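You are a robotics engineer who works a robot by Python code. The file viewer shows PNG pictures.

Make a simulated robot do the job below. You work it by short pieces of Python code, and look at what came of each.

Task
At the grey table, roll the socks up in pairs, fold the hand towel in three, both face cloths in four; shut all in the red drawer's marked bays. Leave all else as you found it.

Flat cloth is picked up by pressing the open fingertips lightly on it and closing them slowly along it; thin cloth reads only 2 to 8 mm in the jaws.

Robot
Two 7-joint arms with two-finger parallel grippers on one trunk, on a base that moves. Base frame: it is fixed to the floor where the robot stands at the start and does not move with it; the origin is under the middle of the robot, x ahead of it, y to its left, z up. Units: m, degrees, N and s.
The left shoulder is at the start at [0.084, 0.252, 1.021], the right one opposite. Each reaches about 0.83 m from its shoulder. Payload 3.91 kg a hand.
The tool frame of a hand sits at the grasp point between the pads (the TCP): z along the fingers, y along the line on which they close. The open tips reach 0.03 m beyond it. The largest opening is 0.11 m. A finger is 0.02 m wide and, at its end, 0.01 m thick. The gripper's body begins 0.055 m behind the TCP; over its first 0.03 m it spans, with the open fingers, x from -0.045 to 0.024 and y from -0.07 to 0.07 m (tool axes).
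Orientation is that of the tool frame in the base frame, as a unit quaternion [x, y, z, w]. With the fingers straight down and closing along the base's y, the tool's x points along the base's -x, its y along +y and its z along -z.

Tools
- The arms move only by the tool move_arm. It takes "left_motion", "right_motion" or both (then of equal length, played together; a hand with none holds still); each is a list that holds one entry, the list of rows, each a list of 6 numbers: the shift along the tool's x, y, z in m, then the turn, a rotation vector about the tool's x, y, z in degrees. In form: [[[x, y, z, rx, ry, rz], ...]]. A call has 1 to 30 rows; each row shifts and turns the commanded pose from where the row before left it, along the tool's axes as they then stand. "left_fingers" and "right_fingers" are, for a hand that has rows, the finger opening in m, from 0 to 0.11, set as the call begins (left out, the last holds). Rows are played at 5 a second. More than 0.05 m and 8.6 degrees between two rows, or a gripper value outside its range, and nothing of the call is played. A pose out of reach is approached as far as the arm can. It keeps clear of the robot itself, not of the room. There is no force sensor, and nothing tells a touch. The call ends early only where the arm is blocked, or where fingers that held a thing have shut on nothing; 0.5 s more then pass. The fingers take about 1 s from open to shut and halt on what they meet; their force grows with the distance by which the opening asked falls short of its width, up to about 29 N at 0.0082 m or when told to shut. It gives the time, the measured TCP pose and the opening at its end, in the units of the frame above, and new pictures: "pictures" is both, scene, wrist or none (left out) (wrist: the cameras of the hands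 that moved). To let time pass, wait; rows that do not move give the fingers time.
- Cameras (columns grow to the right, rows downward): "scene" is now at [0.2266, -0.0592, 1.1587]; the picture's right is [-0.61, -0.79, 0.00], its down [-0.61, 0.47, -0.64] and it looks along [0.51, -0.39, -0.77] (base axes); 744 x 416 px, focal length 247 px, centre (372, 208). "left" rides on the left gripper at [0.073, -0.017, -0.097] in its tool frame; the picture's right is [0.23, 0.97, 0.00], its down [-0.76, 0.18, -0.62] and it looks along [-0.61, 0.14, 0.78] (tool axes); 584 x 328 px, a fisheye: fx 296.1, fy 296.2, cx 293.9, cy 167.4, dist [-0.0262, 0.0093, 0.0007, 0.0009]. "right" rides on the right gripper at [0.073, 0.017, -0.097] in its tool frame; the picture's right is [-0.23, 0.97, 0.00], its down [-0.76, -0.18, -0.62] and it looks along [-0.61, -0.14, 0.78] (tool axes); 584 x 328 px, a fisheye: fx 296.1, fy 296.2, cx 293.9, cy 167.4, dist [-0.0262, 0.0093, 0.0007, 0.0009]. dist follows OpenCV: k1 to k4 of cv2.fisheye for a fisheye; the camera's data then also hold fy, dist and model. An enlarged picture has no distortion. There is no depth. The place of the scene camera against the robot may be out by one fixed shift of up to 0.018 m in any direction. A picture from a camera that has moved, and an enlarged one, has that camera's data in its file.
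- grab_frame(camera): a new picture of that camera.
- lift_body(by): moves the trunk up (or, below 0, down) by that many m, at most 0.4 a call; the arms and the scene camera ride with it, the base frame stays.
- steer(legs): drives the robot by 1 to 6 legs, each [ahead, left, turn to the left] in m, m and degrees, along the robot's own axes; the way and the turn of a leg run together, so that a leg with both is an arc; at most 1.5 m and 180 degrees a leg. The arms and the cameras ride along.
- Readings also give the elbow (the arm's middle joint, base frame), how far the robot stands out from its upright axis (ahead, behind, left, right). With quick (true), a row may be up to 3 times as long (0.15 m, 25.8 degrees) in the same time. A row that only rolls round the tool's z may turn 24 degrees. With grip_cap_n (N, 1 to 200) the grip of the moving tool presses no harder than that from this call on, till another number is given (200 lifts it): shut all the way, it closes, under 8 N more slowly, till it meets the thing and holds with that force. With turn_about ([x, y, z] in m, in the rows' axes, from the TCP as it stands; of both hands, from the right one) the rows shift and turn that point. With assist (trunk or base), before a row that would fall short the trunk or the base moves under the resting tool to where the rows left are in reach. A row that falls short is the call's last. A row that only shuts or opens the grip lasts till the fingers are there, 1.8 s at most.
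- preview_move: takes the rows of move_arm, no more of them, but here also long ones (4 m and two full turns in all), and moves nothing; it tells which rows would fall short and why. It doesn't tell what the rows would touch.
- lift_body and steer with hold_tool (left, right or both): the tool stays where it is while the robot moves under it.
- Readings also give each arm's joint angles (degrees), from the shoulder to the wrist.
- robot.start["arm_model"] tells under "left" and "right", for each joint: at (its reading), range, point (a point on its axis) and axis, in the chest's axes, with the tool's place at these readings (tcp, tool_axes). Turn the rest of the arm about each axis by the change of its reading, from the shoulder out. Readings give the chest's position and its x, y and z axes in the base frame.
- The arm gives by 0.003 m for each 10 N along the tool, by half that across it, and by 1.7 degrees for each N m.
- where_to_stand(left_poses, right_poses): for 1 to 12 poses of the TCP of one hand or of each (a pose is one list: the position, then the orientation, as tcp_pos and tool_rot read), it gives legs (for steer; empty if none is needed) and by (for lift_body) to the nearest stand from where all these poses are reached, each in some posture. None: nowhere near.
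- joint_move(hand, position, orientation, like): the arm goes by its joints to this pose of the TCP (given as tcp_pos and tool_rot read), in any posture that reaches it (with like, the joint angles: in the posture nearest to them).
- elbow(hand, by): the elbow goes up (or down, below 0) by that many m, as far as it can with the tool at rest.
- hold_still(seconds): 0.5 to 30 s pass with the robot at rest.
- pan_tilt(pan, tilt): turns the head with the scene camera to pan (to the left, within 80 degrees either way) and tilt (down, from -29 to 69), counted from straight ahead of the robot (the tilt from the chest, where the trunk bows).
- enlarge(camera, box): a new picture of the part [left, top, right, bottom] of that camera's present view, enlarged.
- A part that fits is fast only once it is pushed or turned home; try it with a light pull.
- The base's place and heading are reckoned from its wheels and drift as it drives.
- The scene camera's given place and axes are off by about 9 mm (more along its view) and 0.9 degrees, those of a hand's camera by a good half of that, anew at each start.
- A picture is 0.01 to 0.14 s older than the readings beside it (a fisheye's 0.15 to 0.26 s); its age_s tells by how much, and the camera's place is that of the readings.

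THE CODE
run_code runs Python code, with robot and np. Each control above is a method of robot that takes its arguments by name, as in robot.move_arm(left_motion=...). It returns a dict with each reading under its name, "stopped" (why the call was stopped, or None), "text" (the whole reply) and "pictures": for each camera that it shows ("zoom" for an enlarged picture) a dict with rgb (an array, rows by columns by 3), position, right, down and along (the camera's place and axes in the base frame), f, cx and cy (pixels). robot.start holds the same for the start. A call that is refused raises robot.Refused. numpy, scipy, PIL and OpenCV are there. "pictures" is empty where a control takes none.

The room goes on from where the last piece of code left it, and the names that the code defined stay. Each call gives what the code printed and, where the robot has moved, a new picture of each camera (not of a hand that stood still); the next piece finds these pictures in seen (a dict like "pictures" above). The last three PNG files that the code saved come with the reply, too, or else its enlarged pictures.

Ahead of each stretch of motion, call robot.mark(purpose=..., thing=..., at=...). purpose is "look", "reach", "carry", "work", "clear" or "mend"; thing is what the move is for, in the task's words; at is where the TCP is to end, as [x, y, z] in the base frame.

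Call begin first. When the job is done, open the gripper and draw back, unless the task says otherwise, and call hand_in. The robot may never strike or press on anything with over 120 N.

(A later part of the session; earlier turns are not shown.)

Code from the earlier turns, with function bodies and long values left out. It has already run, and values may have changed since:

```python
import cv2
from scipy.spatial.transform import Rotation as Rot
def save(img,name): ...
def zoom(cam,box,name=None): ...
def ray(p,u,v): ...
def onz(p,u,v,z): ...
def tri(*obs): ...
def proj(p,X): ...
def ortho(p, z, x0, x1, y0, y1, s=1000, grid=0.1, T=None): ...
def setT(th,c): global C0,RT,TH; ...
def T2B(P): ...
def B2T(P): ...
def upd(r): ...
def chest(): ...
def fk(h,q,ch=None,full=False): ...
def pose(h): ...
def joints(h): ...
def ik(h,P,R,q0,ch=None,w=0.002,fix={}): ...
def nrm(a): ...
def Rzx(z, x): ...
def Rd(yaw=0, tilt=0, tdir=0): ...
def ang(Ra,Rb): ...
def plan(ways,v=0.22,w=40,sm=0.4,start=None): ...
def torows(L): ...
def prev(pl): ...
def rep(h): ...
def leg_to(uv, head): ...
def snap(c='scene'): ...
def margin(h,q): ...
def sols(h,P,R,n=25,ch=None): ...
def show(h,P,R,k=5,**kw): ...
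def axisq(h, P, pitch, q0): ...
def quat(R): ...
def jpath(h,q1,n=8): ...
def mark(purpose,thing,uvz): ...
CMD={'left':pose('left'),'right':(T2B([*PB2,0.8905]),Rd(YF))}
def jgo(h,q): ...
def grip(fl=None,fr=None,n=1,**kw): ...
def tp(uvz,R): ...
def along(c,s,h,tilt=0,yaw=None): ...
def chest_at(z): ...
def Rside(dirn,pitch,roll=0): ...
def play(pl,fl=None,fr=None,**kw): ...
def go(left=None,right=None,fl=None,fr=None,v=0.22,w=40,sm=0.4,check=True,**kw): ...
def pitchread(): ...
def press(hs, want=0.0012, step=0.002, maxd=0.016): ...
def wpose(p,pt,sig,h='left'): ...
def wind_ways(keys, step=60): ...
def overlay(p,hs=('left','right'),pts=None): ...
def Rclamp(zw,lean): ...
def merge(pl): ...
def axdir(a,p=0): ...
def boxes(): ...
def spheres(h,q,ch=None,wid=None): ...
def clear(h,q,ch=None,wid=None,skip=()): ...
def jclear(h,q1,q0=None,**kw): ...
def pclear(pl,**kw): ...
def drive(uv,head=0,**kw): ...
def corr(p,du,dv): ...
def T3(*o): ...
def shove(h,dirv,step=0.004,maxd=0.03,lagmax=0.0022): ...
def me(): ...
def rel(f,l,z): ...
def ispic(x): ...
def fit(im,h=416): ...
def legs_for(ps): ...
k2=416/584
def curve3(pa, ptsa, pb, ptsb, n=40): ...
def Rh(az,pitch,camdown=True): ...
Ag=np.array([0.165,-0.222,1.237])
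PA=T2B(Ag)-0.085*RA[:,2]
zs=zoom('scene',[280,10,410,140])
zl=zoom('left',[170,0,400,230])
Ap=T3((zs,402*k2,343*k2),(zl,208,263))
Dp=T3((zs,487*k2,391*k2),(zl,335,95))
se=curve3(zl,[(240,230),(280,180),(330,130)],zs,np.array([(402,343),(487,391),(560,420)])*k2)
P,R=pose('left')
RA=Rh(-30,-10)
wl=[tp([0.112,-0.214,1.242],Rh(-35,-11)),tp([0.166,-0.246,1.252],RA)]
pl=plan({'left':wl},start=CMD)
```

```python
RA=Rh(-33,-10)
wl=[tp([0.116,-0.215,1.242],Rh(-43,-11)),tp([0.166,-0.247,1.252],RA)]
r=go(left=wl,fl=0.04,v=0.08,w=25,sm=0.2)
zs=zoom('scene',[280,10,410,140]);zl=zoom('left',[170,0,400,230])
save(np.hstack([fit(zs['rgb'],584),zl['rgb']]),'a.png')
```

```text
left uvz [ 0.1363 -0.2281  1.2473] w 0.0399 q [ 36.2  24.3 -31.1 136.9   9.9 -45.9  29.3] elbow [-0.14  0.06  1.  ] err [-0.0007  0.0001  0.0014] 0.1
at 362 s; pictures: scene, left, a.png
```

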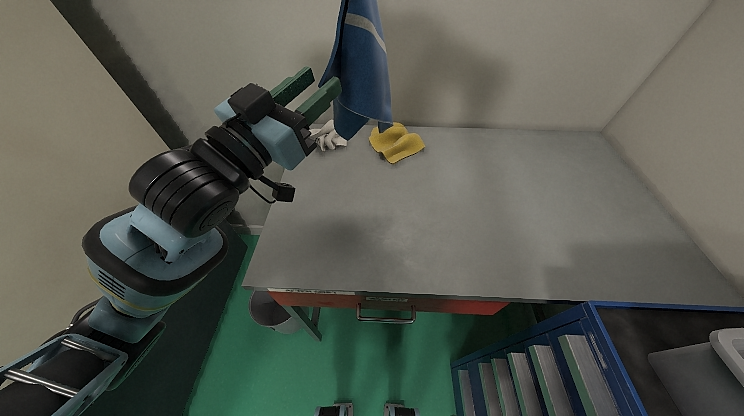

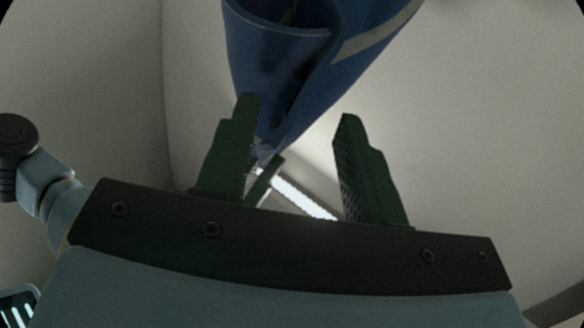

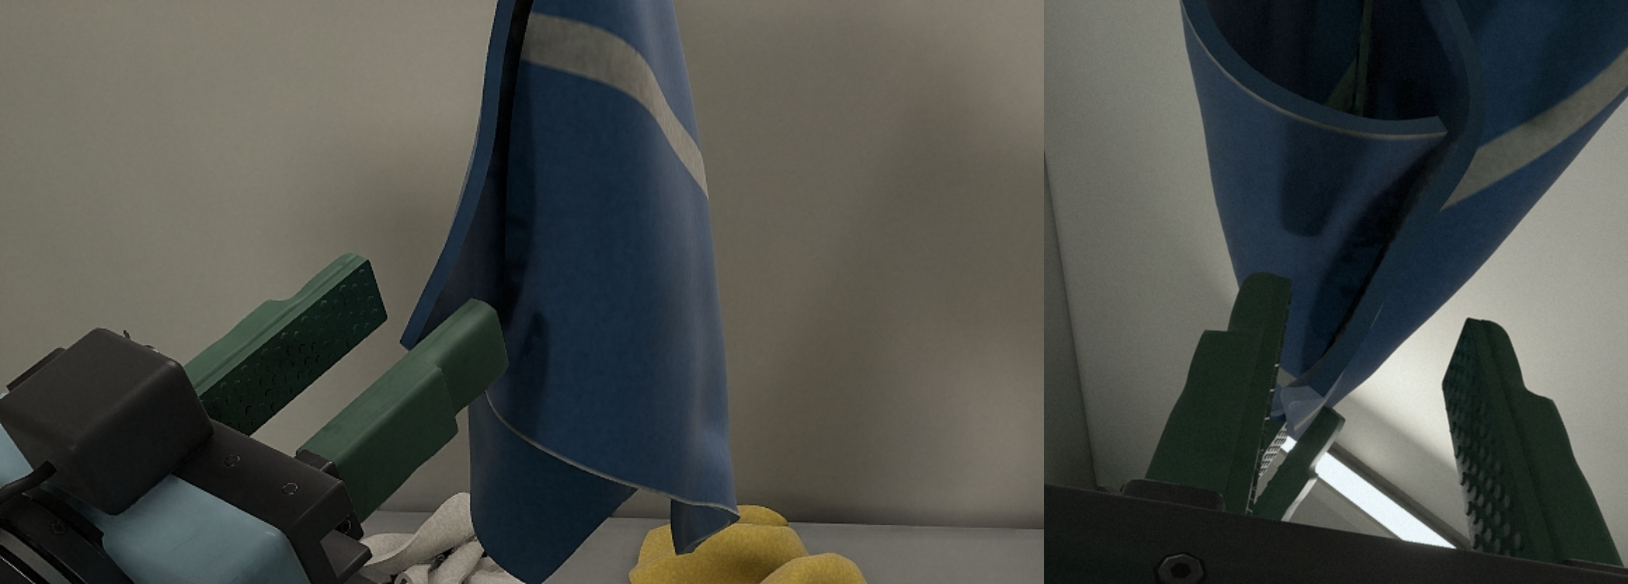

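```python
P,R=pose('left')
for q in[(256,400),(240,385),(262,435)]:
    x=T3((zs,402*k2,343*k2),(zl,*q));print(x,(R.T@(T2B(x[0])-P)).round(3))
z3=zoom('left',[235,110,315,190]);im=z3['rgb'].copy()
o,d=ray(zs,402*k2,343*k2)
for t in np.arange(0.35,0.42,0.005):
    a,b=proj(z3,[o+d*t])[0];cv2.circle(im,(int(a),int(b)),2,(255,0,0),-1);cv2.putText(im,str((R.T@(o+d*t-P)*1000).round().astype(int)),(int(a),int(b)-4),0,0.35,(255,255,0),1)
save(cv2.convertScaleAbs(im,alpha=1.8),'a.png')
```

```text
(array([ 0.1313, -0.2358,  1.2499]), 0.0054) [-0.003 -0.009  0.   ]
(array([ 0.1306, -0.2377,  1.2491]), 0.0075) [-0.002 -0.011  0.001]
(array([ 0.1285, -0.2338,  1.2528]), 0.0022) [-0.006 -0.009 -0.002]
at 362 s; pictures: a.png
```

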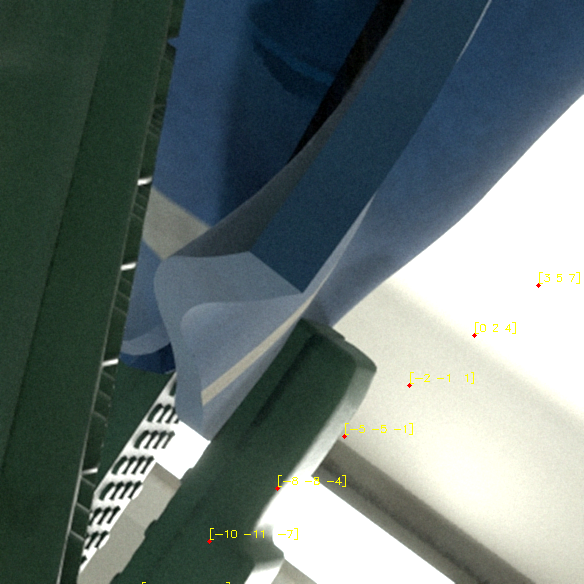

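```python
grip(fl=0,grip_cap_n=200)
def Rf(h,phi,tilt=30):
    s=1 if h=='left' else -1
    return RT@Rot.from_euler('y',-phi,degrees=True).as_matrix()@RT.T@Rd(90*s,tilt,-90*s)
print((RT.T@Rf('left',30)).round(2).T)
for h,v in(('left',-0.21),('right',-0.43)):
    for q0 in([100,40,-70,95,124,-77,145],[100,40,-70,95,-55,80,-35]):
        q=np.array(q0,float);print(h)
        for (u,z,phi) in[(0.1,1.33,0),(0.05,1.15,0),(0.2,0.98,-25),(0.33,0.89,-25),(0.25,0.95,0),(0.16,0.87,35),(0.04,0.87,35),(0.04,0.86,0),(0.3,0.87,-35)]:
            P,R=tp([u,v,z],Rf(h,phi));q,e,a=ik(h,P,R,q,w=0.005);print('  ',(u,z,phi),q.round(0),round(e,3),round(a,1),'m',round(margin(h,q)),clear(h,q,wid=0.01,skip=('tip',)))
```

```text
left uvz [ 0.1363 -0.2281  1.2472] w 0.0027 q [ 36.2  24.3 -31.1 136.8   9.9 -46.   29.3] elbow [-0.14  0.06  1.  ] t 362.3
[[-0.25 -0.87  0.43]
 [-0.87  0.   -0.5 ]
 [ 0.43 -0.5  -0.75]]
left
   (0.1, 1.33, 0) [117.  37. -70.  93. 124. -93. 156.] 0.0 0.0 m 16 (0.301, 'elbow', 'wallL')
   (0.05, 1.15, 0) [101.  50. -78. 122. 110. -73. 160.] 0.0 0.0 m 12 (0.245, 'elbow', 'wallL')
   (0.2, 0.98, -25) [ 84.  21. -82.  55. 116. -90. 126.] 0.0 0.0 m 25 (0.17, 'rail', 'top')
   (0.33, 0.89, -25) [ 82.   0. -82.  11. 112. -87. 102.] 0.071 8.6 m 9 (0.107, 'rail', 'top')
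   (0.25, 0.95, 0) [ 81.  26. -82.  67. 102. -68. 122.] 0.0 0.0 m 47 (0.161, 'box', 'top')
   (0.16, 0.87, 35) [ 48.  44. -70. 109.  40. -43. 144.] 0.0 0.0 m 28 (0.045, 'rail', 'top')
   (0.04, 0.87, 35) [ 33.  52. -67. 130.  21. -49. 156.] 0.0 0.0 m 14 (0.067, 'box', 'top')
   (0.04, 0.86, 0) [ 44.  44. -62. 114.  69. -68. 144.] 0.0 0.0 m 28 (0.071, 'box', 'top')
   (0.3, 0.87, -35) [ 77.  -0. -54.  11.  86. -95. 106.] 0.078 9.4 m 9 (0.079, 'rail', 'top')
left
   (0.1, 1.33, 0) [117.  37. -70.  93. -56.  93. -24.] 0.0 0.0 m 22 (0.301, 'elbow', 'wallL')
   (0.05, 1.15, 0) [101.  50. -77. 122. -70.  73. -20.] 0.0 0.0 m 22 (0.245, 'elbow', 'wallL')
   (0.2, 0.98, -25) [ 84.  21. -82.  55. -64.  90. -54.] 0.0 0.0 m 25 (0.17, 'rail', 'top')
   (0.33, 0.89, -25) [ 82.   0. -83.  11. -67.  87. -78.] 0.071 8.6 m 9 (0.107, 'rail', 'top')
   (0.25, 0.95, 0) [ 82.  27. -82.  67. -78.  68. -58.] 0.0 0.0 m 47 (0.161, 'box', 'top')
   (0.16, 0.87, 35) [  49.   44.  -70.  109. -140.   43.  -36.] 0.0 0.0 m 24 (0.045, 'rail', 'top')
   (0.04, 0.87, 35) [  33.   52.  -68.  130. -159.   48.  -23.] 0.0 0.0 m 5 (0.067, 'box', 'top')
   (0.04, 0.86, 0) [  45.   44.  -62.  114. -111.   67.  -36.] 0.0 0.0 m 30 (0.071, 'box', 'top')
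   (0.3, 0.87, -35) [ 77.  -0. -52.  11. -97.  95. -74.] 0.078 9.4 m 9 (0.079, 'rail', 'top')
right
   (0.1, 1.33, 0) [118.  43. -70.  98. 124. -93. 160.] 0.0 0.0 m 12 (0.202, 'upper', 'tub')
   (0.05, 1.15, 0) [101.  56. -77. 126. 109. -73. 164.] 0.0 0.0 m 8 (0.149, 'elbow', 'tub')
   (0.2, 0.98, -25) [ 83.  30. -82.  65. 117. -86. 131.] 0.0 0.0 m 29 (0.101, 'elbow', 'tub')
   (0.33, 0.89, -25) [ 81.   5. -81.  11. 112. -88. 102.] 0.055 6.6 m 9 (0.102, 'rail', 'top')
   (0.25, 0.95, 0) [ 79.  35. -80.  75.  99. -67. 126.] 0.0 0.0 m 46 (0.075, 'elbow', 'tub')
   (0.16, 0.87, 35) [ 44.  49. -67. 113.  35. -43. 150.] 0.0 0.0 m 22 (-0.056, 'elbow', 'tub')
   (0.04, 0.87, 35) [ 28.  56. -65. 133.  15. -49. 163.] 0.0 0.0 m 9 (-0.064, 'elbow', 'tub')
   (0.04, 0.86, 0) [ 40.  49. -60. 118.  67. -65. 148.] 0.0 0.0 m 24 (-0.063, 'elbow', 'tub')
   (0.3, 0.87, -35) [ 76.   4. -49.  11.  82. -97. 106.] 0.062 7.5 m 9 (0.073, 'rail', 'top')
right
   (0.1, 1.33, 0) [117.  43. -69.  98. -56.  93. -20.] 0.0 0.0 m 22 (0.202, 'upper', 'tub')
   (0.05, 1.15, 0) [101.  56. -77. 126. -71.  73. -16.] 0.0 0.0 m 18 (0.148, 'elbow', 'tub')
   (0.2, 0.98, -25) [ 83.  30. -81.  65. -64.  86. -49.] 0.0 0.0 m 29 (0.101, 'elbow', 'tub')
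   (0.33, 0.89, -25) [ 82.   5. -84.  11. -65.  88. -78.] 0.055 6.6 m 9 (0.102, 'rail', 'top')
   (0.25, 0.95, 0) [ 81.  35. -82.  75. -79.  65. -54.] 0.0 0.0 m 50 (0.081, 'elbow', 'tub')
   (0.16, 0.87, 35) [  46.   49.  -69.  113. -145.   42.  -29.] 0.0 0.0 m 19 (-0.052, 'elbow', 'tub')
   (0.04, 0.87, 35) [  22.   54.  -58.  133. -163.   50.  -23.] 0.0 0.0 m 1 (-0.07, 'elbow', 'tub')
   (0.04, 0.86, 0) [  35.   47.  -53.  118. -114.   69.  -34.] 0.0 0.0 m 26 (-0.07, 'elbow', 'tub')
   (0.3, 0.87, -35) [  76.    4.  -46.   11. -101.   97.  -74.] 0.062 7.5 m 9 (0.073, 'rail', 'top')
at 362 s; pictures: scene, left
```

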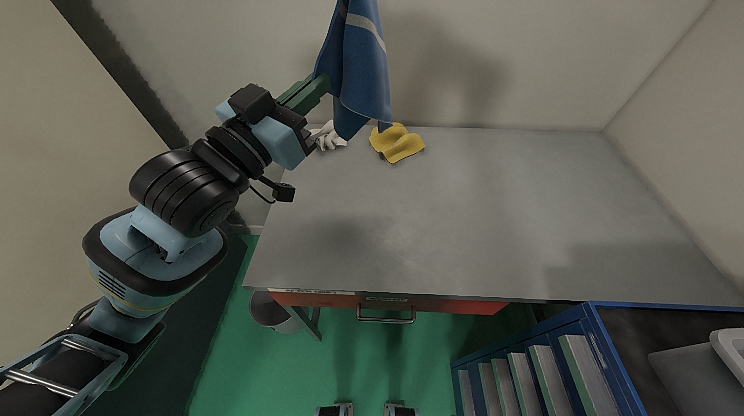

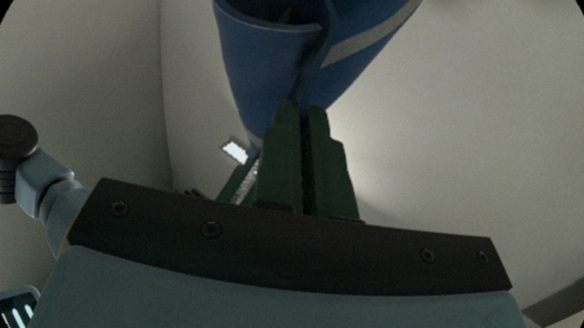

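```python
Pr,Rr=CMD['right'];Pl,Rl=CMD['left']
RLh=Rf('left',0,45);PLh,_=tp([0.17,-0.26,1.36],RLh)
# waypoints: roll the positive way
Ra=Rh(-50,15)@Rot.from_euler('z',60,degrees=True).as_matrix();Rb=Rh(-72,33)@Rot.from_euler('z',120,degrees=True).as_matrix()
print(ang(Rh(-90,45)@Rot.from_euler('z',180,degrees=True).as_matrix(),RLh))
RRs=Rf('right',0,65)
wl=[(Pl+[0,0,0.02],Rl),tp([0.17,-0.245,1.30],Ra),tp([0.17,-0.25,1.34],Rb),(PLh,RLh)]
Rr1=Rh(20,40)@Rot.from_euler('z',-45,degrees=True).as_matrix();Rr2=Rh(55,30)@Rot.from_euler('z',-110,degrees=True).as_matrix()
wr=[(Pr+RT@[-0.02,-0.08,0.02],Rr),(T2B([0.18,-0.47,1.33]),Rr1),(T2B([0.17,-0.49,1.24]),Rr2),(T2B([0.16,-0.48,1.16]),RRs)]
pl=plan({'left':wl,'right':wr},0.2,55,start=CMD);print(prev(pl)['text'][:400],pclear(pl),len(pl['left']))
show('right',T2B([0.16,-0.33,1.13]),Rf('right',0,90),k=4)
```

```text
2.3509210073301576e-14
right hand would fall short: row 23, 24, 25, 26, 27 (row 23: joint 7 at its end (1 is at the shoulder); short by 0.009 m and 10.0 degrees; another posture of the arm reaches the last pose; with assist the robot looks for a place from which the rows are in reach) {'left': ((0.142, 'elbow', 'top'), array([  89.,    9.,  -20.,   98.,   92., -114., -171.])), 'right': ((-0.063, 'elbow', 'tub'), array([ 130.,   53., -138.,  102.,    3.,   44.,  -99.]))} 28
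   [  84.   43.  -94.   99.    7.   32. -111.] m 45 elbow [-0.02 -0.77  1.19]
   [ 70.  42. -74.  99. -21.  33. -90.] m 45 elbow [-0.03 -0.76  1.14]
   [ 57.  37. -56.  99. -43.  39. -73.] m 45 elbow [-0.05 -0.74  1.09]
   [ 48.  31. -42.  99. -59.  48. -64.] m 45 elbow [-0.06 -0.72  1.05]
at 363 s; pictures: scene
```

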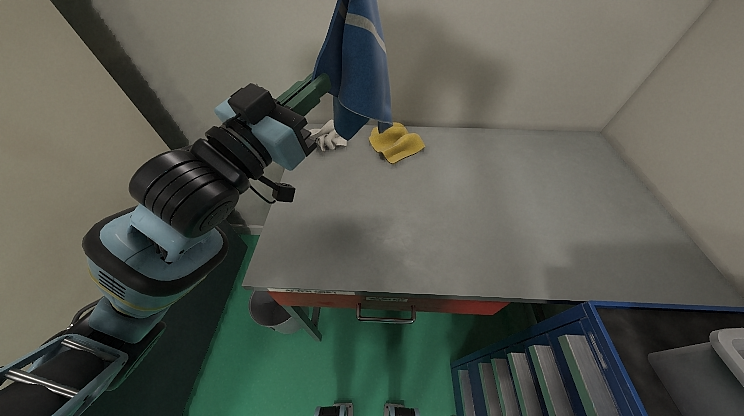

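```python
Pr1=T2B([0.20,-0.50,1.37]);qr1,_,_=ik('right',Pr1,Rr,joints('right'),w=0.01);print(qr1.round())
qr2,e,a=ik('right',T2B([0.16,-0.45,1.16]),Rf('right',0,70),[95,55,-90,105,-20,45,-70],w=0.01);print(qr2.round(),e)
ql2,e,a=ik('left',PLh,RLh,[110,35,-75,90,-45,75,-35],w=0.01);print(ql2.round(),e)
for h,qa,qb in(('right',qr1,qr2),('left',joints('left'),ql2)):
    for s in np.linspace(0,1,7):
        q=qa+(qb-qa)*s;P,R,pts=fk(h,q,full=True);print(h,B2T(P).round(2),(RT.T@R[:,2]).round(2),'elbow',B2T(pts[3]).round(2),clear(h,q))
```

```text
[126.  43. -82. 107.  78. -92.  71.]
[ 95.  59. -92. 103. -27.  45. -75.] 8.21445697713566e-06
[118.  30. -76.  76. -49.  81. -36.] 6.699028541246289e-05
right [ 0.2  -0.5   1.37] [ 0.71  0.01 -0.71] elbow [-0.04 -0.77  1.39] (0.212, 'upper', 'tub')
right [ 0.26 -0.49  1.38] [ 0.88  0.19 -0.43] elbow [-0.04 -0.78  1.36] (0.202, 'upper', 'tub')
right [ 0.3  -0.47  1.4 ] [ 0.92  0.36 -0.13] elbow [-0.04 -0.79  1.34] (0.192, 'upper', 'tub')
right [ 0.3  -0.45  1.39] [0.82 0.57 0.07] elbow [-0.04 -0.8   1.31] (0.178, 'upper', 'tub')
right [ 0.27 -0.43  1.35] [0.6  0.8  0.11] elbow [-0.05 -0.81  1.29] (0.161, 'upper', 'tub')
right [ 0.22 -0.43  1.27] [ 0.31  0.95 -0.05] elbow [-0.06 -0.82  1.27] (0.139, 'elbow', 'tub')
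right [ 0.16 -0.45  1.16] [-0.    0.94 -0.34] elbow [-0.07 -0.83  1.25] (0.118, 'elbow', 'tub')
left [ 0.14 -0.23  1.25] [ 0.83 -0.53  0.17] elbow [-0.14  0.06  1.  ] (0.144, 'elbow', 'top')
left [ 0.15 -0.26  1.33] [ 0.64 -0.61  0.46] elbow [-0.08  0.07  1.05] (0.152, 'elbow', 'top')
left [ 0.14 -0.3   1.38] [ 0.34 -0.75  0.57] elbow [-0.04  0.07  1.1 ] (0.193, 'elbow', 'top')
left [ 0.12 -0.33  1.4 ] [ 0.04 -0.9   0.44] elbow [-0.02  0.07  1.17] (0.253, 'elbow', 'top')
left [ 0.12 -0.34  1.39] [-0.14 -0.99  0.1 ] elbow [-0.    0.08  1.24] (0.32, 'elbow', 'top')
left [ 0.14 -0.31  1.38] [-0.14 -0.93 -0.34] elbow [-0.01  0.08  1.31] (0.34, 'elbow', 'wallL')
left [ 0.17 -0.24  1.38] [ 0.   -0.71 -0.71] elbow [-0.03  0.08  1.37] (0.337, 'elbow', 'wallL')
at 363 s; pictures: none, as the robot has not moved
```

```python
mark('clear','hand towel',[0.19,-0.53,1.36])
grip(fr=0.05)
r=go(right=[(Pr+RT@[-0.02,-0.06,0.025],Rr),(T2B([0.19,-0.53,1.36]),Rr)],v=0.22)
mark('work','hand towel',B2T(PLh))
ql2,e,a=ik('left',tp([0.17,-0.27,1.34],RLh)[0],RLh,[110,35,-75,90,-45,75,-35],w=0.01)
r=jgo('left',ql2)
```

```text
right uvz [ 0.209  -0.2895  1.3855] w 0.0499 q [128.3   8.6 -83.8  82.   75.2 -93.1  80.5] elbow [ 0.   -0.58  1.43] t 363.6
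right uvz [ 0.1886 -0.5299  1.3603] w 0.0499 q [126.1  48.9 -82.  111.3  77.7 -90.8  69.8] elbow [-0.06 -0.79  1.38] err [-0.0014  0.0001  0.0003] 0.3
Traceback (most recent call last):
  File "code146", line 7, in <module>
    r=jgo('left',ql2)
  File "code27", line 13, in jgo
    r=_jgo(h,q);CMD[h]=pose(h);return r
  File "code21", line 3, in jgo
    P,R=fk(h,q);r=upd(robot.joint_move(hand=h,position=[float(x) for x in P],orientation=quat(R),like=[float(x) for x in q]))
                      ~~~~~~~~~~~~~~~~^^^^^^^^^^^^^^^^^^^^^^^^^^^^^^^^^^^^^^^^^^^^^^^^^^^^^^^^^^^^^^^^^^^^^^^^^^^^^^^^^^^^^^
Refused: it found no way there; nothing moved
at 366 s; pictures: scene, right
```

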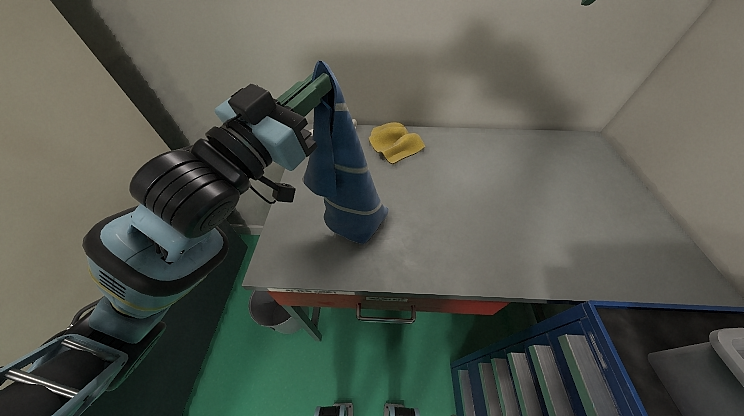

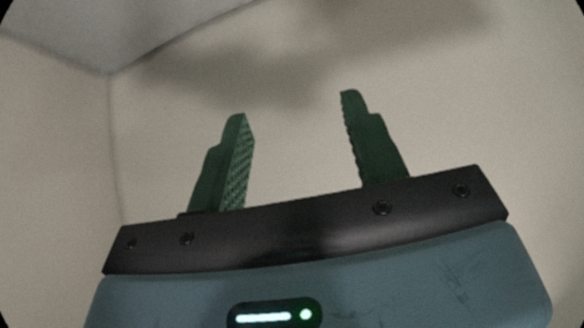

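```python
PLh,_=tp([0.17,-0.27,1.34],RLh)
def rollway(sgn):
    W=[]
    for s,(az,pi),pos in[(1/3,(-50,8),[0.18,-0.26,1.29]),(2/3,(-72,28),[0.18,-0.265,1.32])]:
        W.append(tp(pos,Rh(az,pi)@Rot.from_euler('z',sgn*180*s,degrees=True).as_matrix()))
    return W+[(PLh,RLh)]
q0=joints('left');Wj=[fk('left',q0+(ql2-q0)*s) for s in np.linspace(0,1,9)[1:-1]]+[(PLh,RLh)]
for nm,W in(('pos',rollway(1)),('neg',rollway(-1)),('joint',Wj)):
    pl=plan({'left':W},0.2,55,start=CMD);print(nm,len(pl['left']),prev(pl)['text'][:300],pclear(pl))
```

```text
pos 23 every row is in reach {'left': ((0.15, 'elbow', 'top'), array([  87.,    8.,  -20.,  100.,   90., -114., -171.]))}
neg 20 every row is in reach {'left': ((0.13, 'elbow', 'top'), array([  89.,    7.,  -21.,   79.,   86., -114.,  156.]))}
joint 22 every row is in reach {'left': ((0.141, 'elbow', 'top'), array([114.,  29., -73.,  79., -53.,  80., -34.]))}
at 369 s; pictures: scene
```

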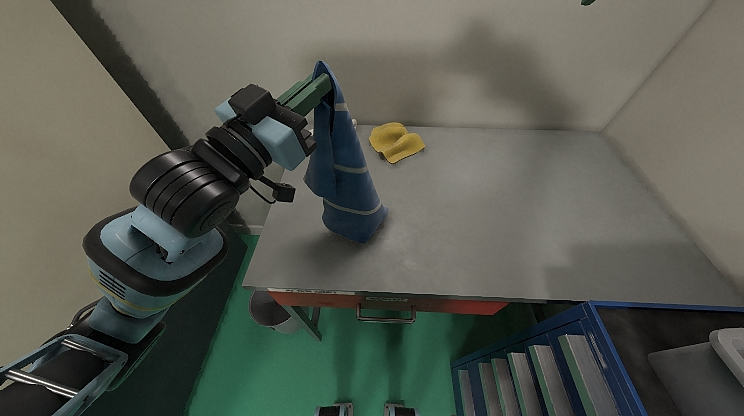

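```python
W=rollway(-1)
r=go(left=W,v=0.2,w=55)
ps=snap('scene');zs=zoom('scene',[250,0,450,260]);save(zs['rgb'],'a.png')
```

```text
Traceback (most recent call last):
  File "code148", line 3, in <module>
    r=go(left=W,v=0.2,w=55)
  File "code42", line 23, in go
    return play(pl,fl,fr,**kw)
  File "code42", line 9, in play
    r=upd(robot.move_arm(**k,**kw))
          ~~~~~~~~~~~~~~^^^^^^^^^^
Refused: row 3 steps farther than a row can; nothing moved
at 369 s; pictures: scene
```

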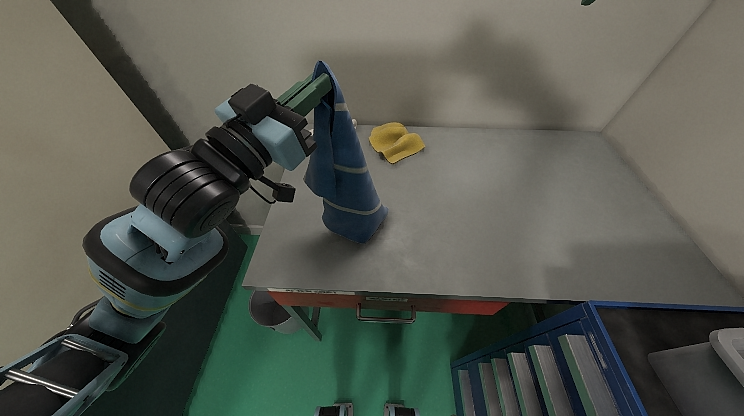

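```python
r=go(left=W,v=0.2,w=41)
ps=snap('scene');zs=zoom('scene',[250,0,450,260]);save(zs['rgb'],'a.png')
```

```text
left uvz [ 0.1692 -0.2447  1.3654] w 0.0027 q [ 96.   18.4 -39.3  78.8 102.3 -99.7 154.4] elbow [0.01 0.03 1.27] err [-0.0008  0.0005  0.0007] 0.3
at 375 s; pictures: scene, left, a.png
```

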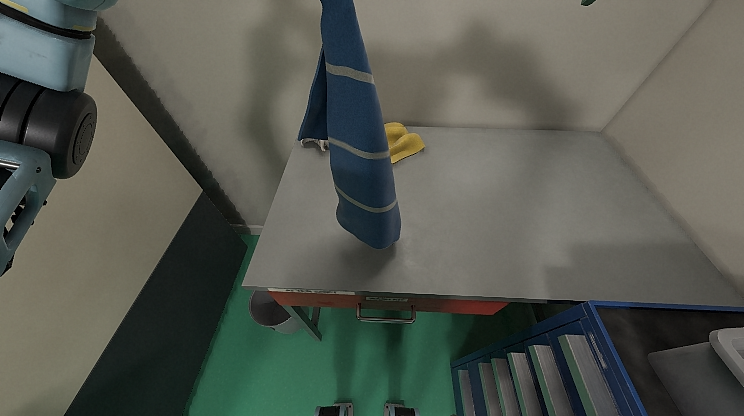

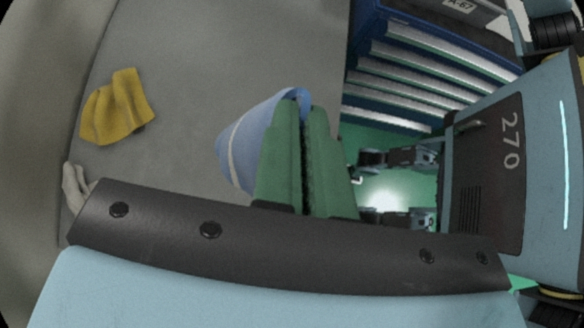

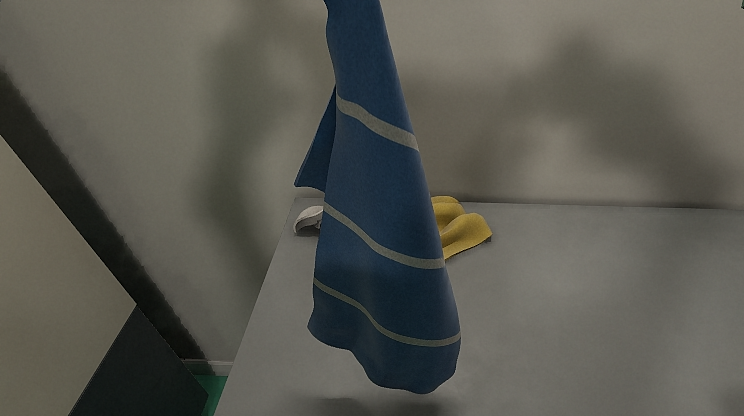

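```python
for yaw,tilt in((10,35),(25,35),(40,30),(25,25)):
    R=Rd(yaw,tilt,yaw);P,_=tp([0.22,-0.29,1.37],R);q,e,a=ik('left',P,R,joints('left'),w=0.005);print(yaw,tilt,q.round(),round(e,3),round(margin('left',q)))
    pl=plan({'left':[tp([0.19,-0.28,1.36],Rd(60,25,-30)),(P,R)]},0.2,41,start=CMD);print(len(pl['left']),prev(pl)['text'][:200])
```

```text
10 35 [ 124.    5.  -73.   73.   75. -107.   71.] 0.0 8
17 every row is in reach
25 35 [ 126.   -1.  -76.   64.   74. -112.   81.] 0.0 3
16 every row is in reach
40 30 [ 130.   -8.  -83.   48.   82. -114.   87.] 0.0 1
15 every row is in reach
25 25 [ 126.   -4.  -73.   53.   78. -114.   75.] 0.0 1
16 every row is in reach
at 380 s; pictures: scene
```

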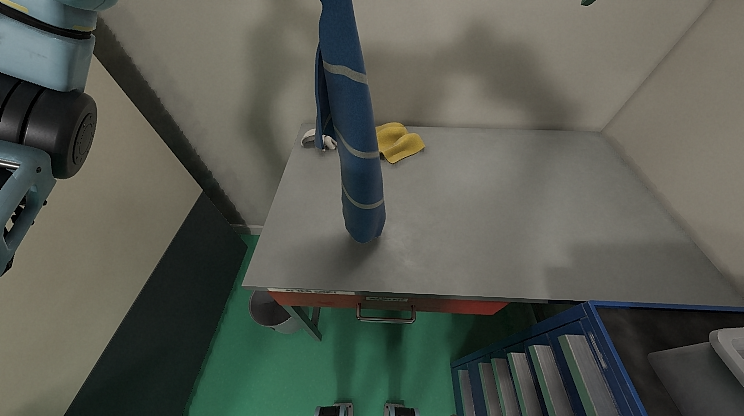

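```python
mark('work','hand towel',[0.21,-0.17,1.39])
drive((-0.29,-0.215),0)
R=Rd(12,35,12);P,_=tp([0.22,-0.18,1.365],R)
r=go(left=[tp([0.19,-0.17,1.36],Rd(55,25,-35)),(P,R)],v=0.2,w=35,sm=0.6)
```

```text
steer None [-0.2861 -0.2133] 0.1
left uvz [ 0.1829 -0.1599  1.3653] w 0.0027 q [ 96.1  18.2 -39.3  78.7 102.3 -99.8 154.6] elbow [0.04 0.12 1.27]
right uvz [ 0.1896 -0.4447  1.3607] w 0.0499 q [126.1  48.8 -82.  111.3  77.7 -90.8  69.8] elbow [-0.07 -0.7   1.38]
left uvz [ 0.2    -0.1851  1.3942] w 0.0027 q [ 130.6   10.   -83.2   78.4   85.  -102.5   77.6] elbow [-0.01  0.07  1.44] err [-0.0004 -0.001   0.0005] 0.1
at 386 s; pictures: scene, right, left
```

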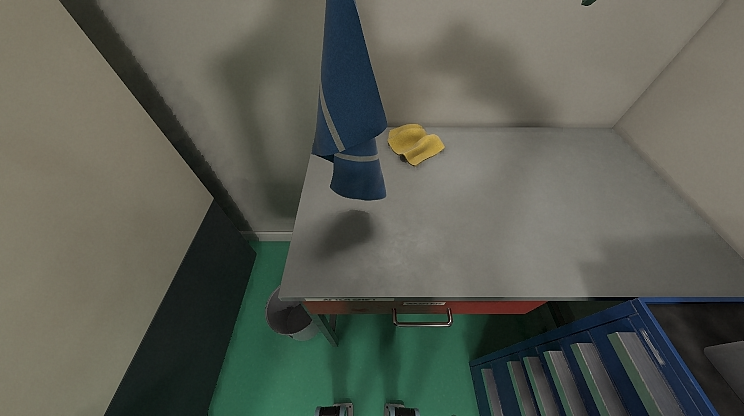

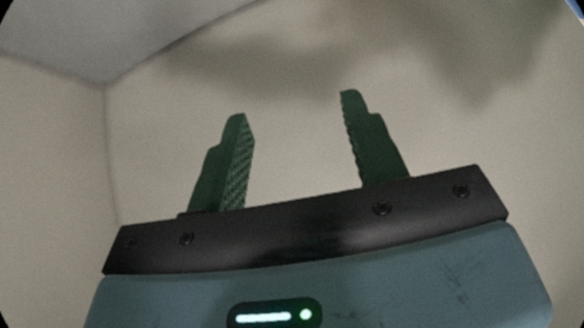

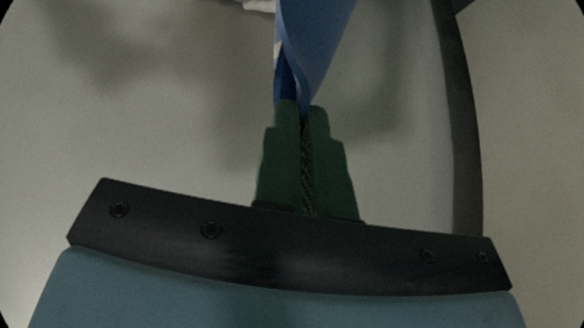

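```python
ps=snap('scene');zs=zoom('scene',[270,0,440,240]);save(fit(zs['rgb'],800)[:,350:1100],'a.png');print(me())
```

```text
(np.float64(-0.28607968862031063), np.float64(-0.21315548728312414), np.float64(0.10000000000000142))
at 388 s; pictures: a.png
```

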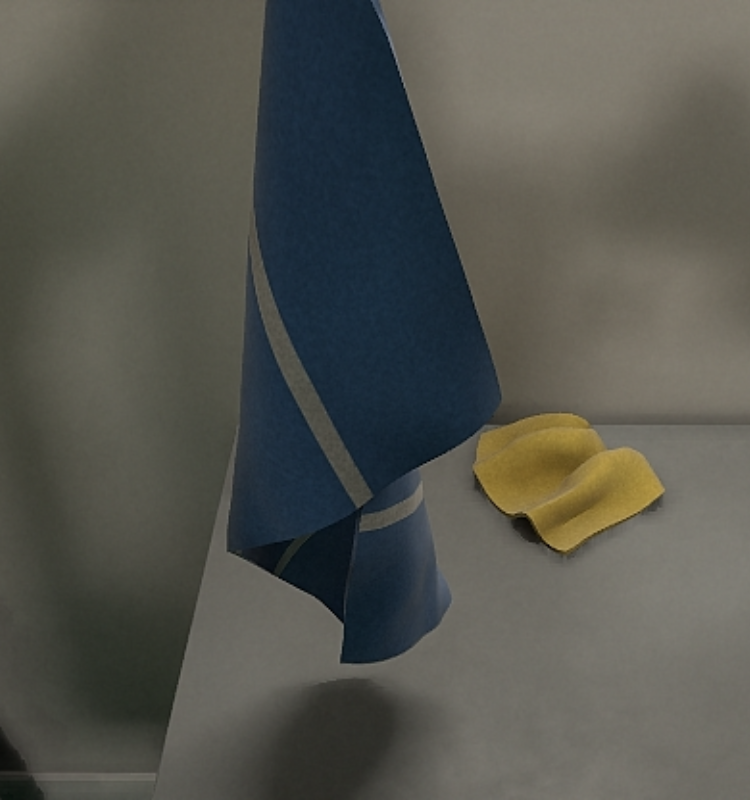

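```python
kk=416/800;o,d=ray(zs,(500+350)*kk,405*kk);g=pose('left')[0]
for t in np.arange(0.42,0.56,0.02):print(round(t,2),B2T(o+d*t).round(3),round(np.linalg.norm(o+d*t-g),3))
RB=Rh(85,20);Bg=np.array([0.215,-0.25,1.14])
W=[(T2B([0.2,-0.42,1.26]),Rh(40,35)),tp(Bg+[-0.005,-0.075,0.025],RB)]
pl=plan({'right':W+[tp(Bg+[0,0.03,-0.008],RB)]},0.2,41,start=CMD);print(len(pl['right']),prev(pl)['text'][:300],pclear(pl))
```

```text
0.42 [ 0.171 -0.253  1.184] 0.223
0.44 [ 0.188 -0.255  1.173] 0.232
0.46 [ 0.205 -0.256  1.162] 0.243
0.48 [ 0.222 -0.258  1.152] 0.254
0.5 [ 0.238 -0.26   1.141] 0.267
0.52 [ 0.255 -0.262  1.13 ] 0.28
0.54 [ 0.272 -0.263  1.119] 0.295
0.56 [ 0.289 -0.265  1.108] 0.31
18 every row is in reach {'right': ((0.076, 'elbow', 'tub'), array([ 78.,  39., -71.,  94., 125., -43., -53.]))}
at 392 s; pictures: scene
```

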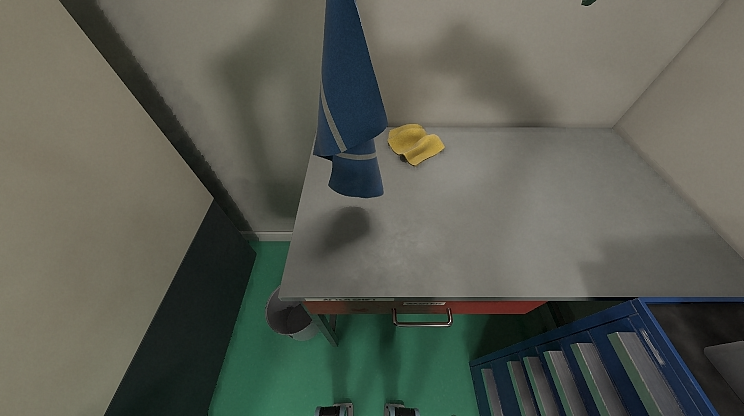

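```python
mark('reach','hand towel',[0.225,-0.258,1.15])
Bg=np.array([0.225,-0.258,1.15])
W=[(T2B([0.2,-0.43,1.26]),Rh(40,35)),tp(Bg+[-0.005,-0.075,0.02],RB)]
r=go(right=W,fr=0.055,v=0.2,w=41)
zs=zoom('scene',[330,60,460,190]);zr=zoom('right',[180,0,410,230])
save(np.hstack([fit(zs['rgb'],584),zr['rgb']]),'a.png')
```

```text
right uvz [ 0.2171 -0.3668  1.1821] w 0.0549 q [ 80.1  50.9 -66.9  91.8 136.6 -54.9 -61.8] elbow [-0.06 -0.71  1.2 ] err [ 0.     -0.0011  0.0001] 0.3
at 396 s; pictures: scene, right, a.png
```

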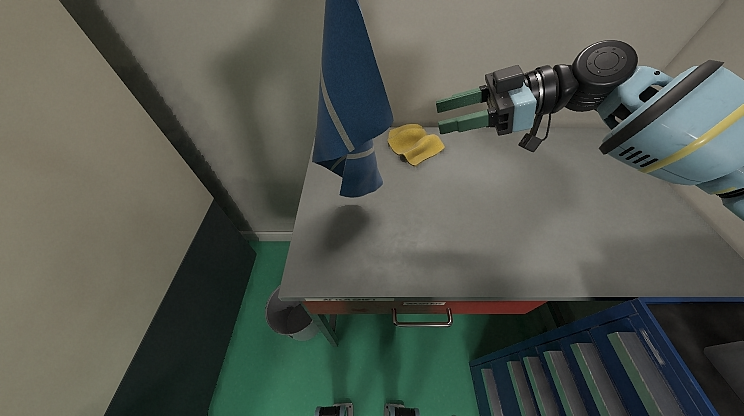

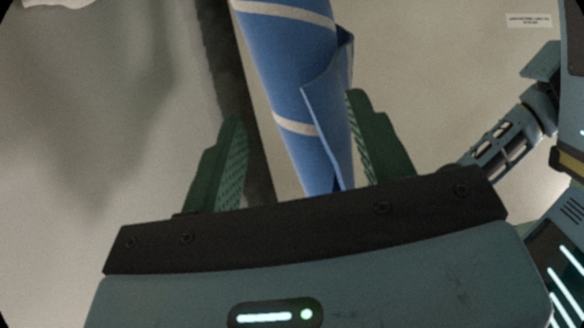

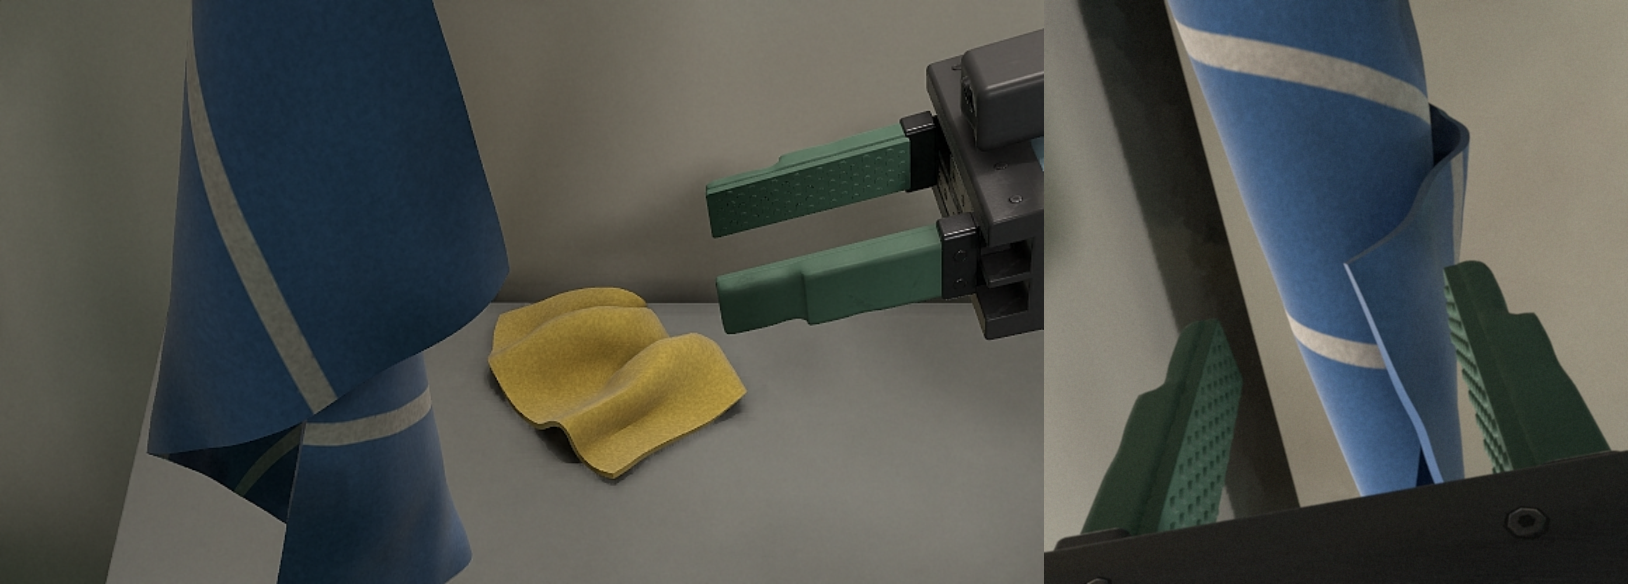

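```python
P,R=pose('right')
x=T3((zs,510*k2,270*k2),(zr,303,265));print(x,(R.T@(T2B(x[0])-P)).round(3))
le=curve3(zr,[(340,240),(365,215),(385,170)],zs,np.array([(510,270),(480,315),(420,353),(325,410)])*k2)
for y in le:print((R.T@(T2B(y)-P)).round(3))
zs2=zoom('scene',[330,60,460,190]);zr2=zoom('right',[180,0,410,230])
save(np.hstack([fit(zs2['rgb'],584),zr2['rgb']]),'a.png')
```

```text
(array([ 0.2245, -0.2527,  1.156 ]), 0.0029) [-0.014  0.003  0.116]
(340, 240) [355. 204.] [ 0.212 -0.247  1.153] 0.0001
(365, 215) [342. 225.] [ 0.202 -0.24   1.147] 0.0001
(385, 170) [290. 257.] [ 0.193 -0.211  1.132] 0.0
[-0.013  0.016  0.121]
[-0.009  0.026  0.13 ]
[-0.005  0.038  0.161]
at 398 s; pictures: a.png
```

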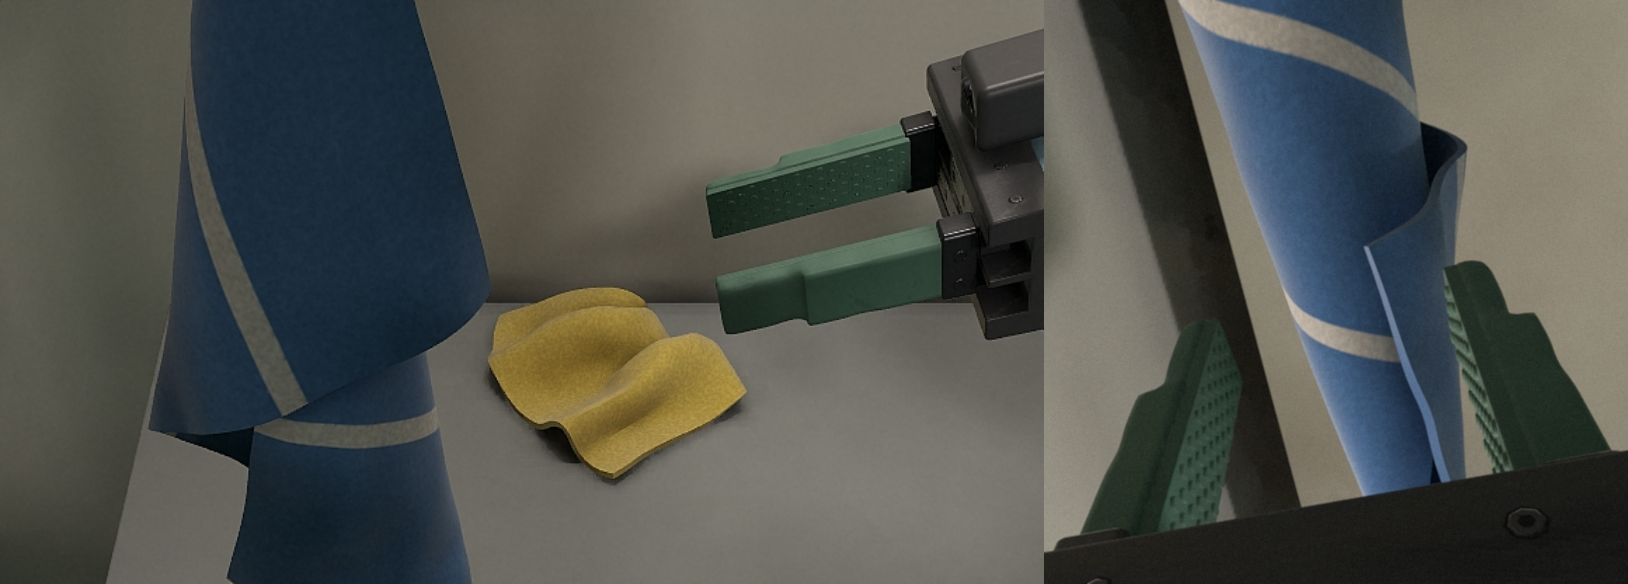

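```python
RB=Rh(102,18)
W=[tp([0.216,-0.285,1.168],Rh(98,19)),tp([0.202,-0.228,1.152],RB)]
r=go(right=W,fr=0.065,v=0.1,w=30,sm=0.3)
zs=zoom('scene',[330,60,460,190]);zr=zoom('right',[180,0,410,230])
save(np.hstack([fit(zs['rgb'],584),zr['rgb']]),'a.png')
```

```text
right uvz [ 0.2081 -0.2615  1.1627] w 0.0649 q [ 80.   32.9 -67.8  80.1 137.9 -64.3 -69.6] elbow [ 0.   -0.63  1.18] err [-0.0008 -0.0009 -0.0001] 0.1
at 400 s; pictures: scene, right, a.png
```

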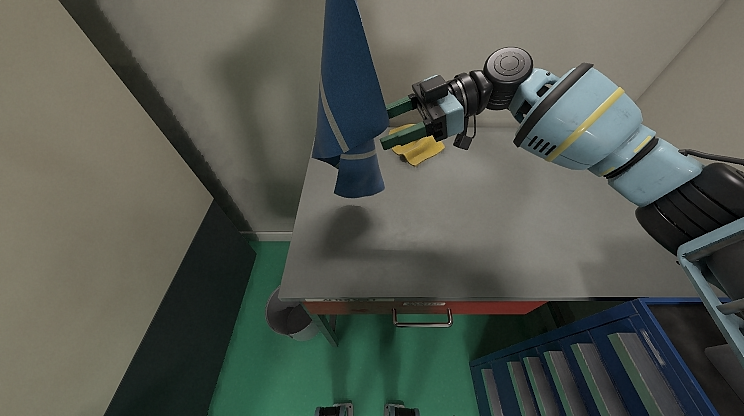

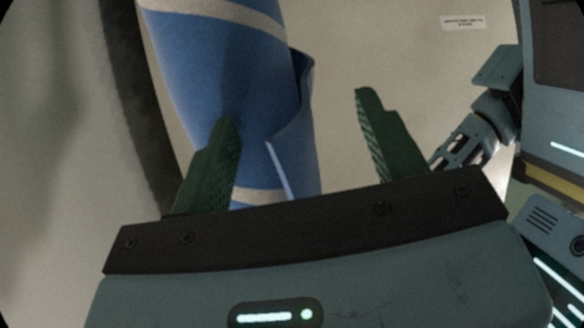

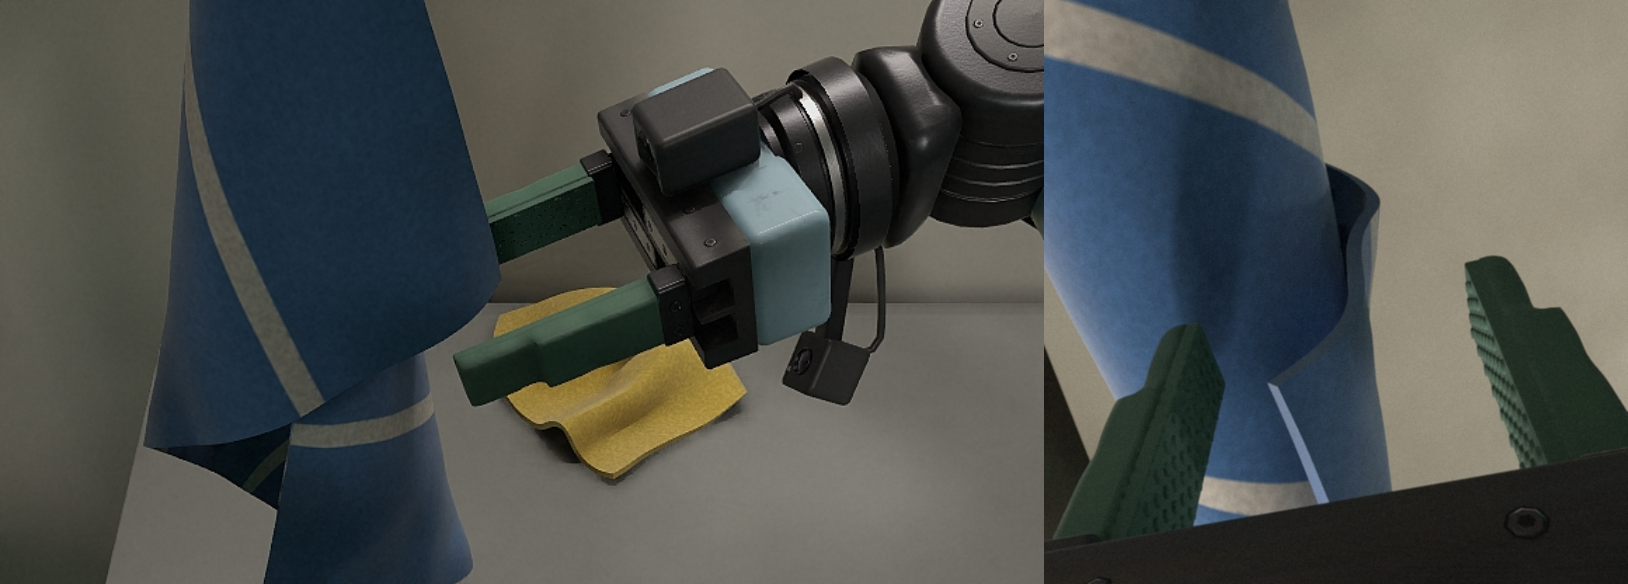

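```python
P,R=pose('right')
x=T3((zs,500*k2,280*k2),(zr,225,383));print(x,(R.T@(T2B(x[0])-P)).round(3))
le=curve3(zr,[(270,345),(300,310),(312,240)],zs,np.array([(500,280),(480,315),(420,353),(315,410)])*k2)
for y in le:print((R.T@(T2B(y)-P)).round(3))
```

```text
(array([ 0.2189, -0.2483,  1.1529]), 0.0011) [ 0.006 -0.013  0.013]
(270, 345) [348. 215.] [ 0.208 -0.243  1.149] 0.0
(300, 310) [332. 231.] [ 0.199 -0.234  1.145] 0.0001
(312, 240) [280. 262.] [ 0.188 -0.205  1.132] 0.0
[ 0.007 -0.004  0.021]
[0.008 0.003 0.033]
[0.011 0.008 0.066]
at 400 s; pictures: none, as the robot has not moved
```

```python
Pr,Rr=CMD['right']
go(right=[(Pr+Rr@[0,0,0.009],Rr)],v=0.06,sm=0.2)
grip(fr=0,grip_cap_n=200)
def Rg(h,phi,tilt):
    s=1 if h=='left' else -1
    return RT@Rot.from_euler('y',-phi,degrees=True).as_matrix()@RT.T@Rd(90,tilt,-90*s)
vc=-0.213
def both(u,z,phi,w=0.245,tl=35,tr=25,vc_=None):
    c=vc if vc_ is None else vc_
    return (T2B([u,c+w/2,z]),Rg('left',phi,tl)),(T2B([u,c-w/2,z]),Rg('right',phi,tr))
l2,r2=both(0.12,1.335,0)
wl=[(T2B([0.17,-0.125,1.375]),Rd(52,25,-40)),l2];wr=[(T2B([0.175,-0.295,1.235]),Rh(95,42)),r2]
pl=plan({'left':wl,'right':wr},0.15,35,start=CMD);print(prev(pl)['text'][:300],pclear(pl))
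print([round(np.linalg.norm(a[0]-b[0]),3) for a,b in zip(pl['left'],pl['right'])])
```

```text
right uvz [ 0.2066 -0.2527  1.1599] w 0.0649 q [ 79.7  32.1 -67.9  80.4 137.3 -63.4 -69.2] elbow [ 0.01 -0.62  1.18] err [-0.0005 -0.0005 -0.0001] 0.2
right uvz [ 0.2067 -0.2528  1.1598] w 0.0027 q [ 79.7  32.1 -67.9  80.4 137.3 -63.4 -69.2] elbow [ 0.01 -0.62  1.18] t 403.1
every row is in reach {'left': ((0.18, 'elbow', 'wallL'), array([112.,  42., -69.,  98., 123., -87., 156.])), 'right': ((0.133, 'elbow', 'tub'), array([121.,  39., -79.,  96., 124., -90., -24.]))}
[np.float64(0.243), np.float64(0.241), np.float64(0.236), np.float64(0.23), np.float64(0.225), np.float64(0.221), np.float64(0.219), np.float64(0.218), np.float64(0.219), np.float64(0.218), np.float64(0.216), np.float64(0.216), np.float64(0.218), np.float64(0.222), np.float64(0.228), np.float64(0.236), np.float64(0.242), np.float64(0.245)]
at 403 s; pictures: scene, right
```

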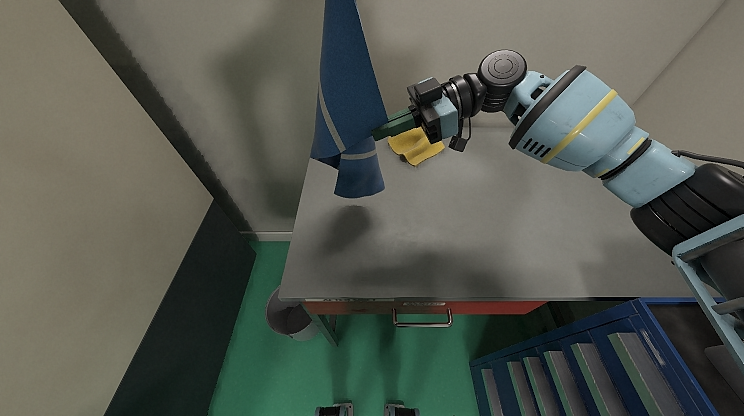

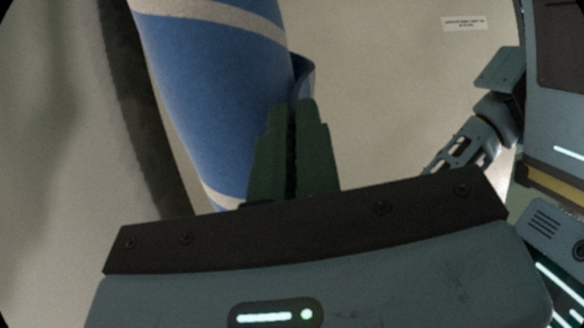

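```python
l2,r2=both(0.12,1.31,0)
wl=[(T2B([0.17,-0.125,1.365]),Rd(52,25,-40)),l2];wr=[(T2B([0.175,-0.295,1.225]),Rh(95,42)),r2]
mark('work','hand towel',[0.12,vc,1.31])
r=go(left=wl,right=wr,v=0.15,w=35)
```

```text
left uvz [ 0.1199 -0.0921  1.3097] w 0.0027 q [109.3  43.4 -69.3 101.1 120.8 -84.9 155.7] elbow [-0.03  0.25  1.32] err [-0.0001 -0.0016 -0.0003] 0.4
right uvz [ 0.1201 -0.3364  1.3098] w 0.0027 q [119.5  40.3 -80.8  98.7 122.5 -87.4 -24.4] elbow [-0.03 -0.66  1.37] err [ 0.0001 -0.0009 -0.0002] 0.3
at 408 s; pictures: scene, right, left
```

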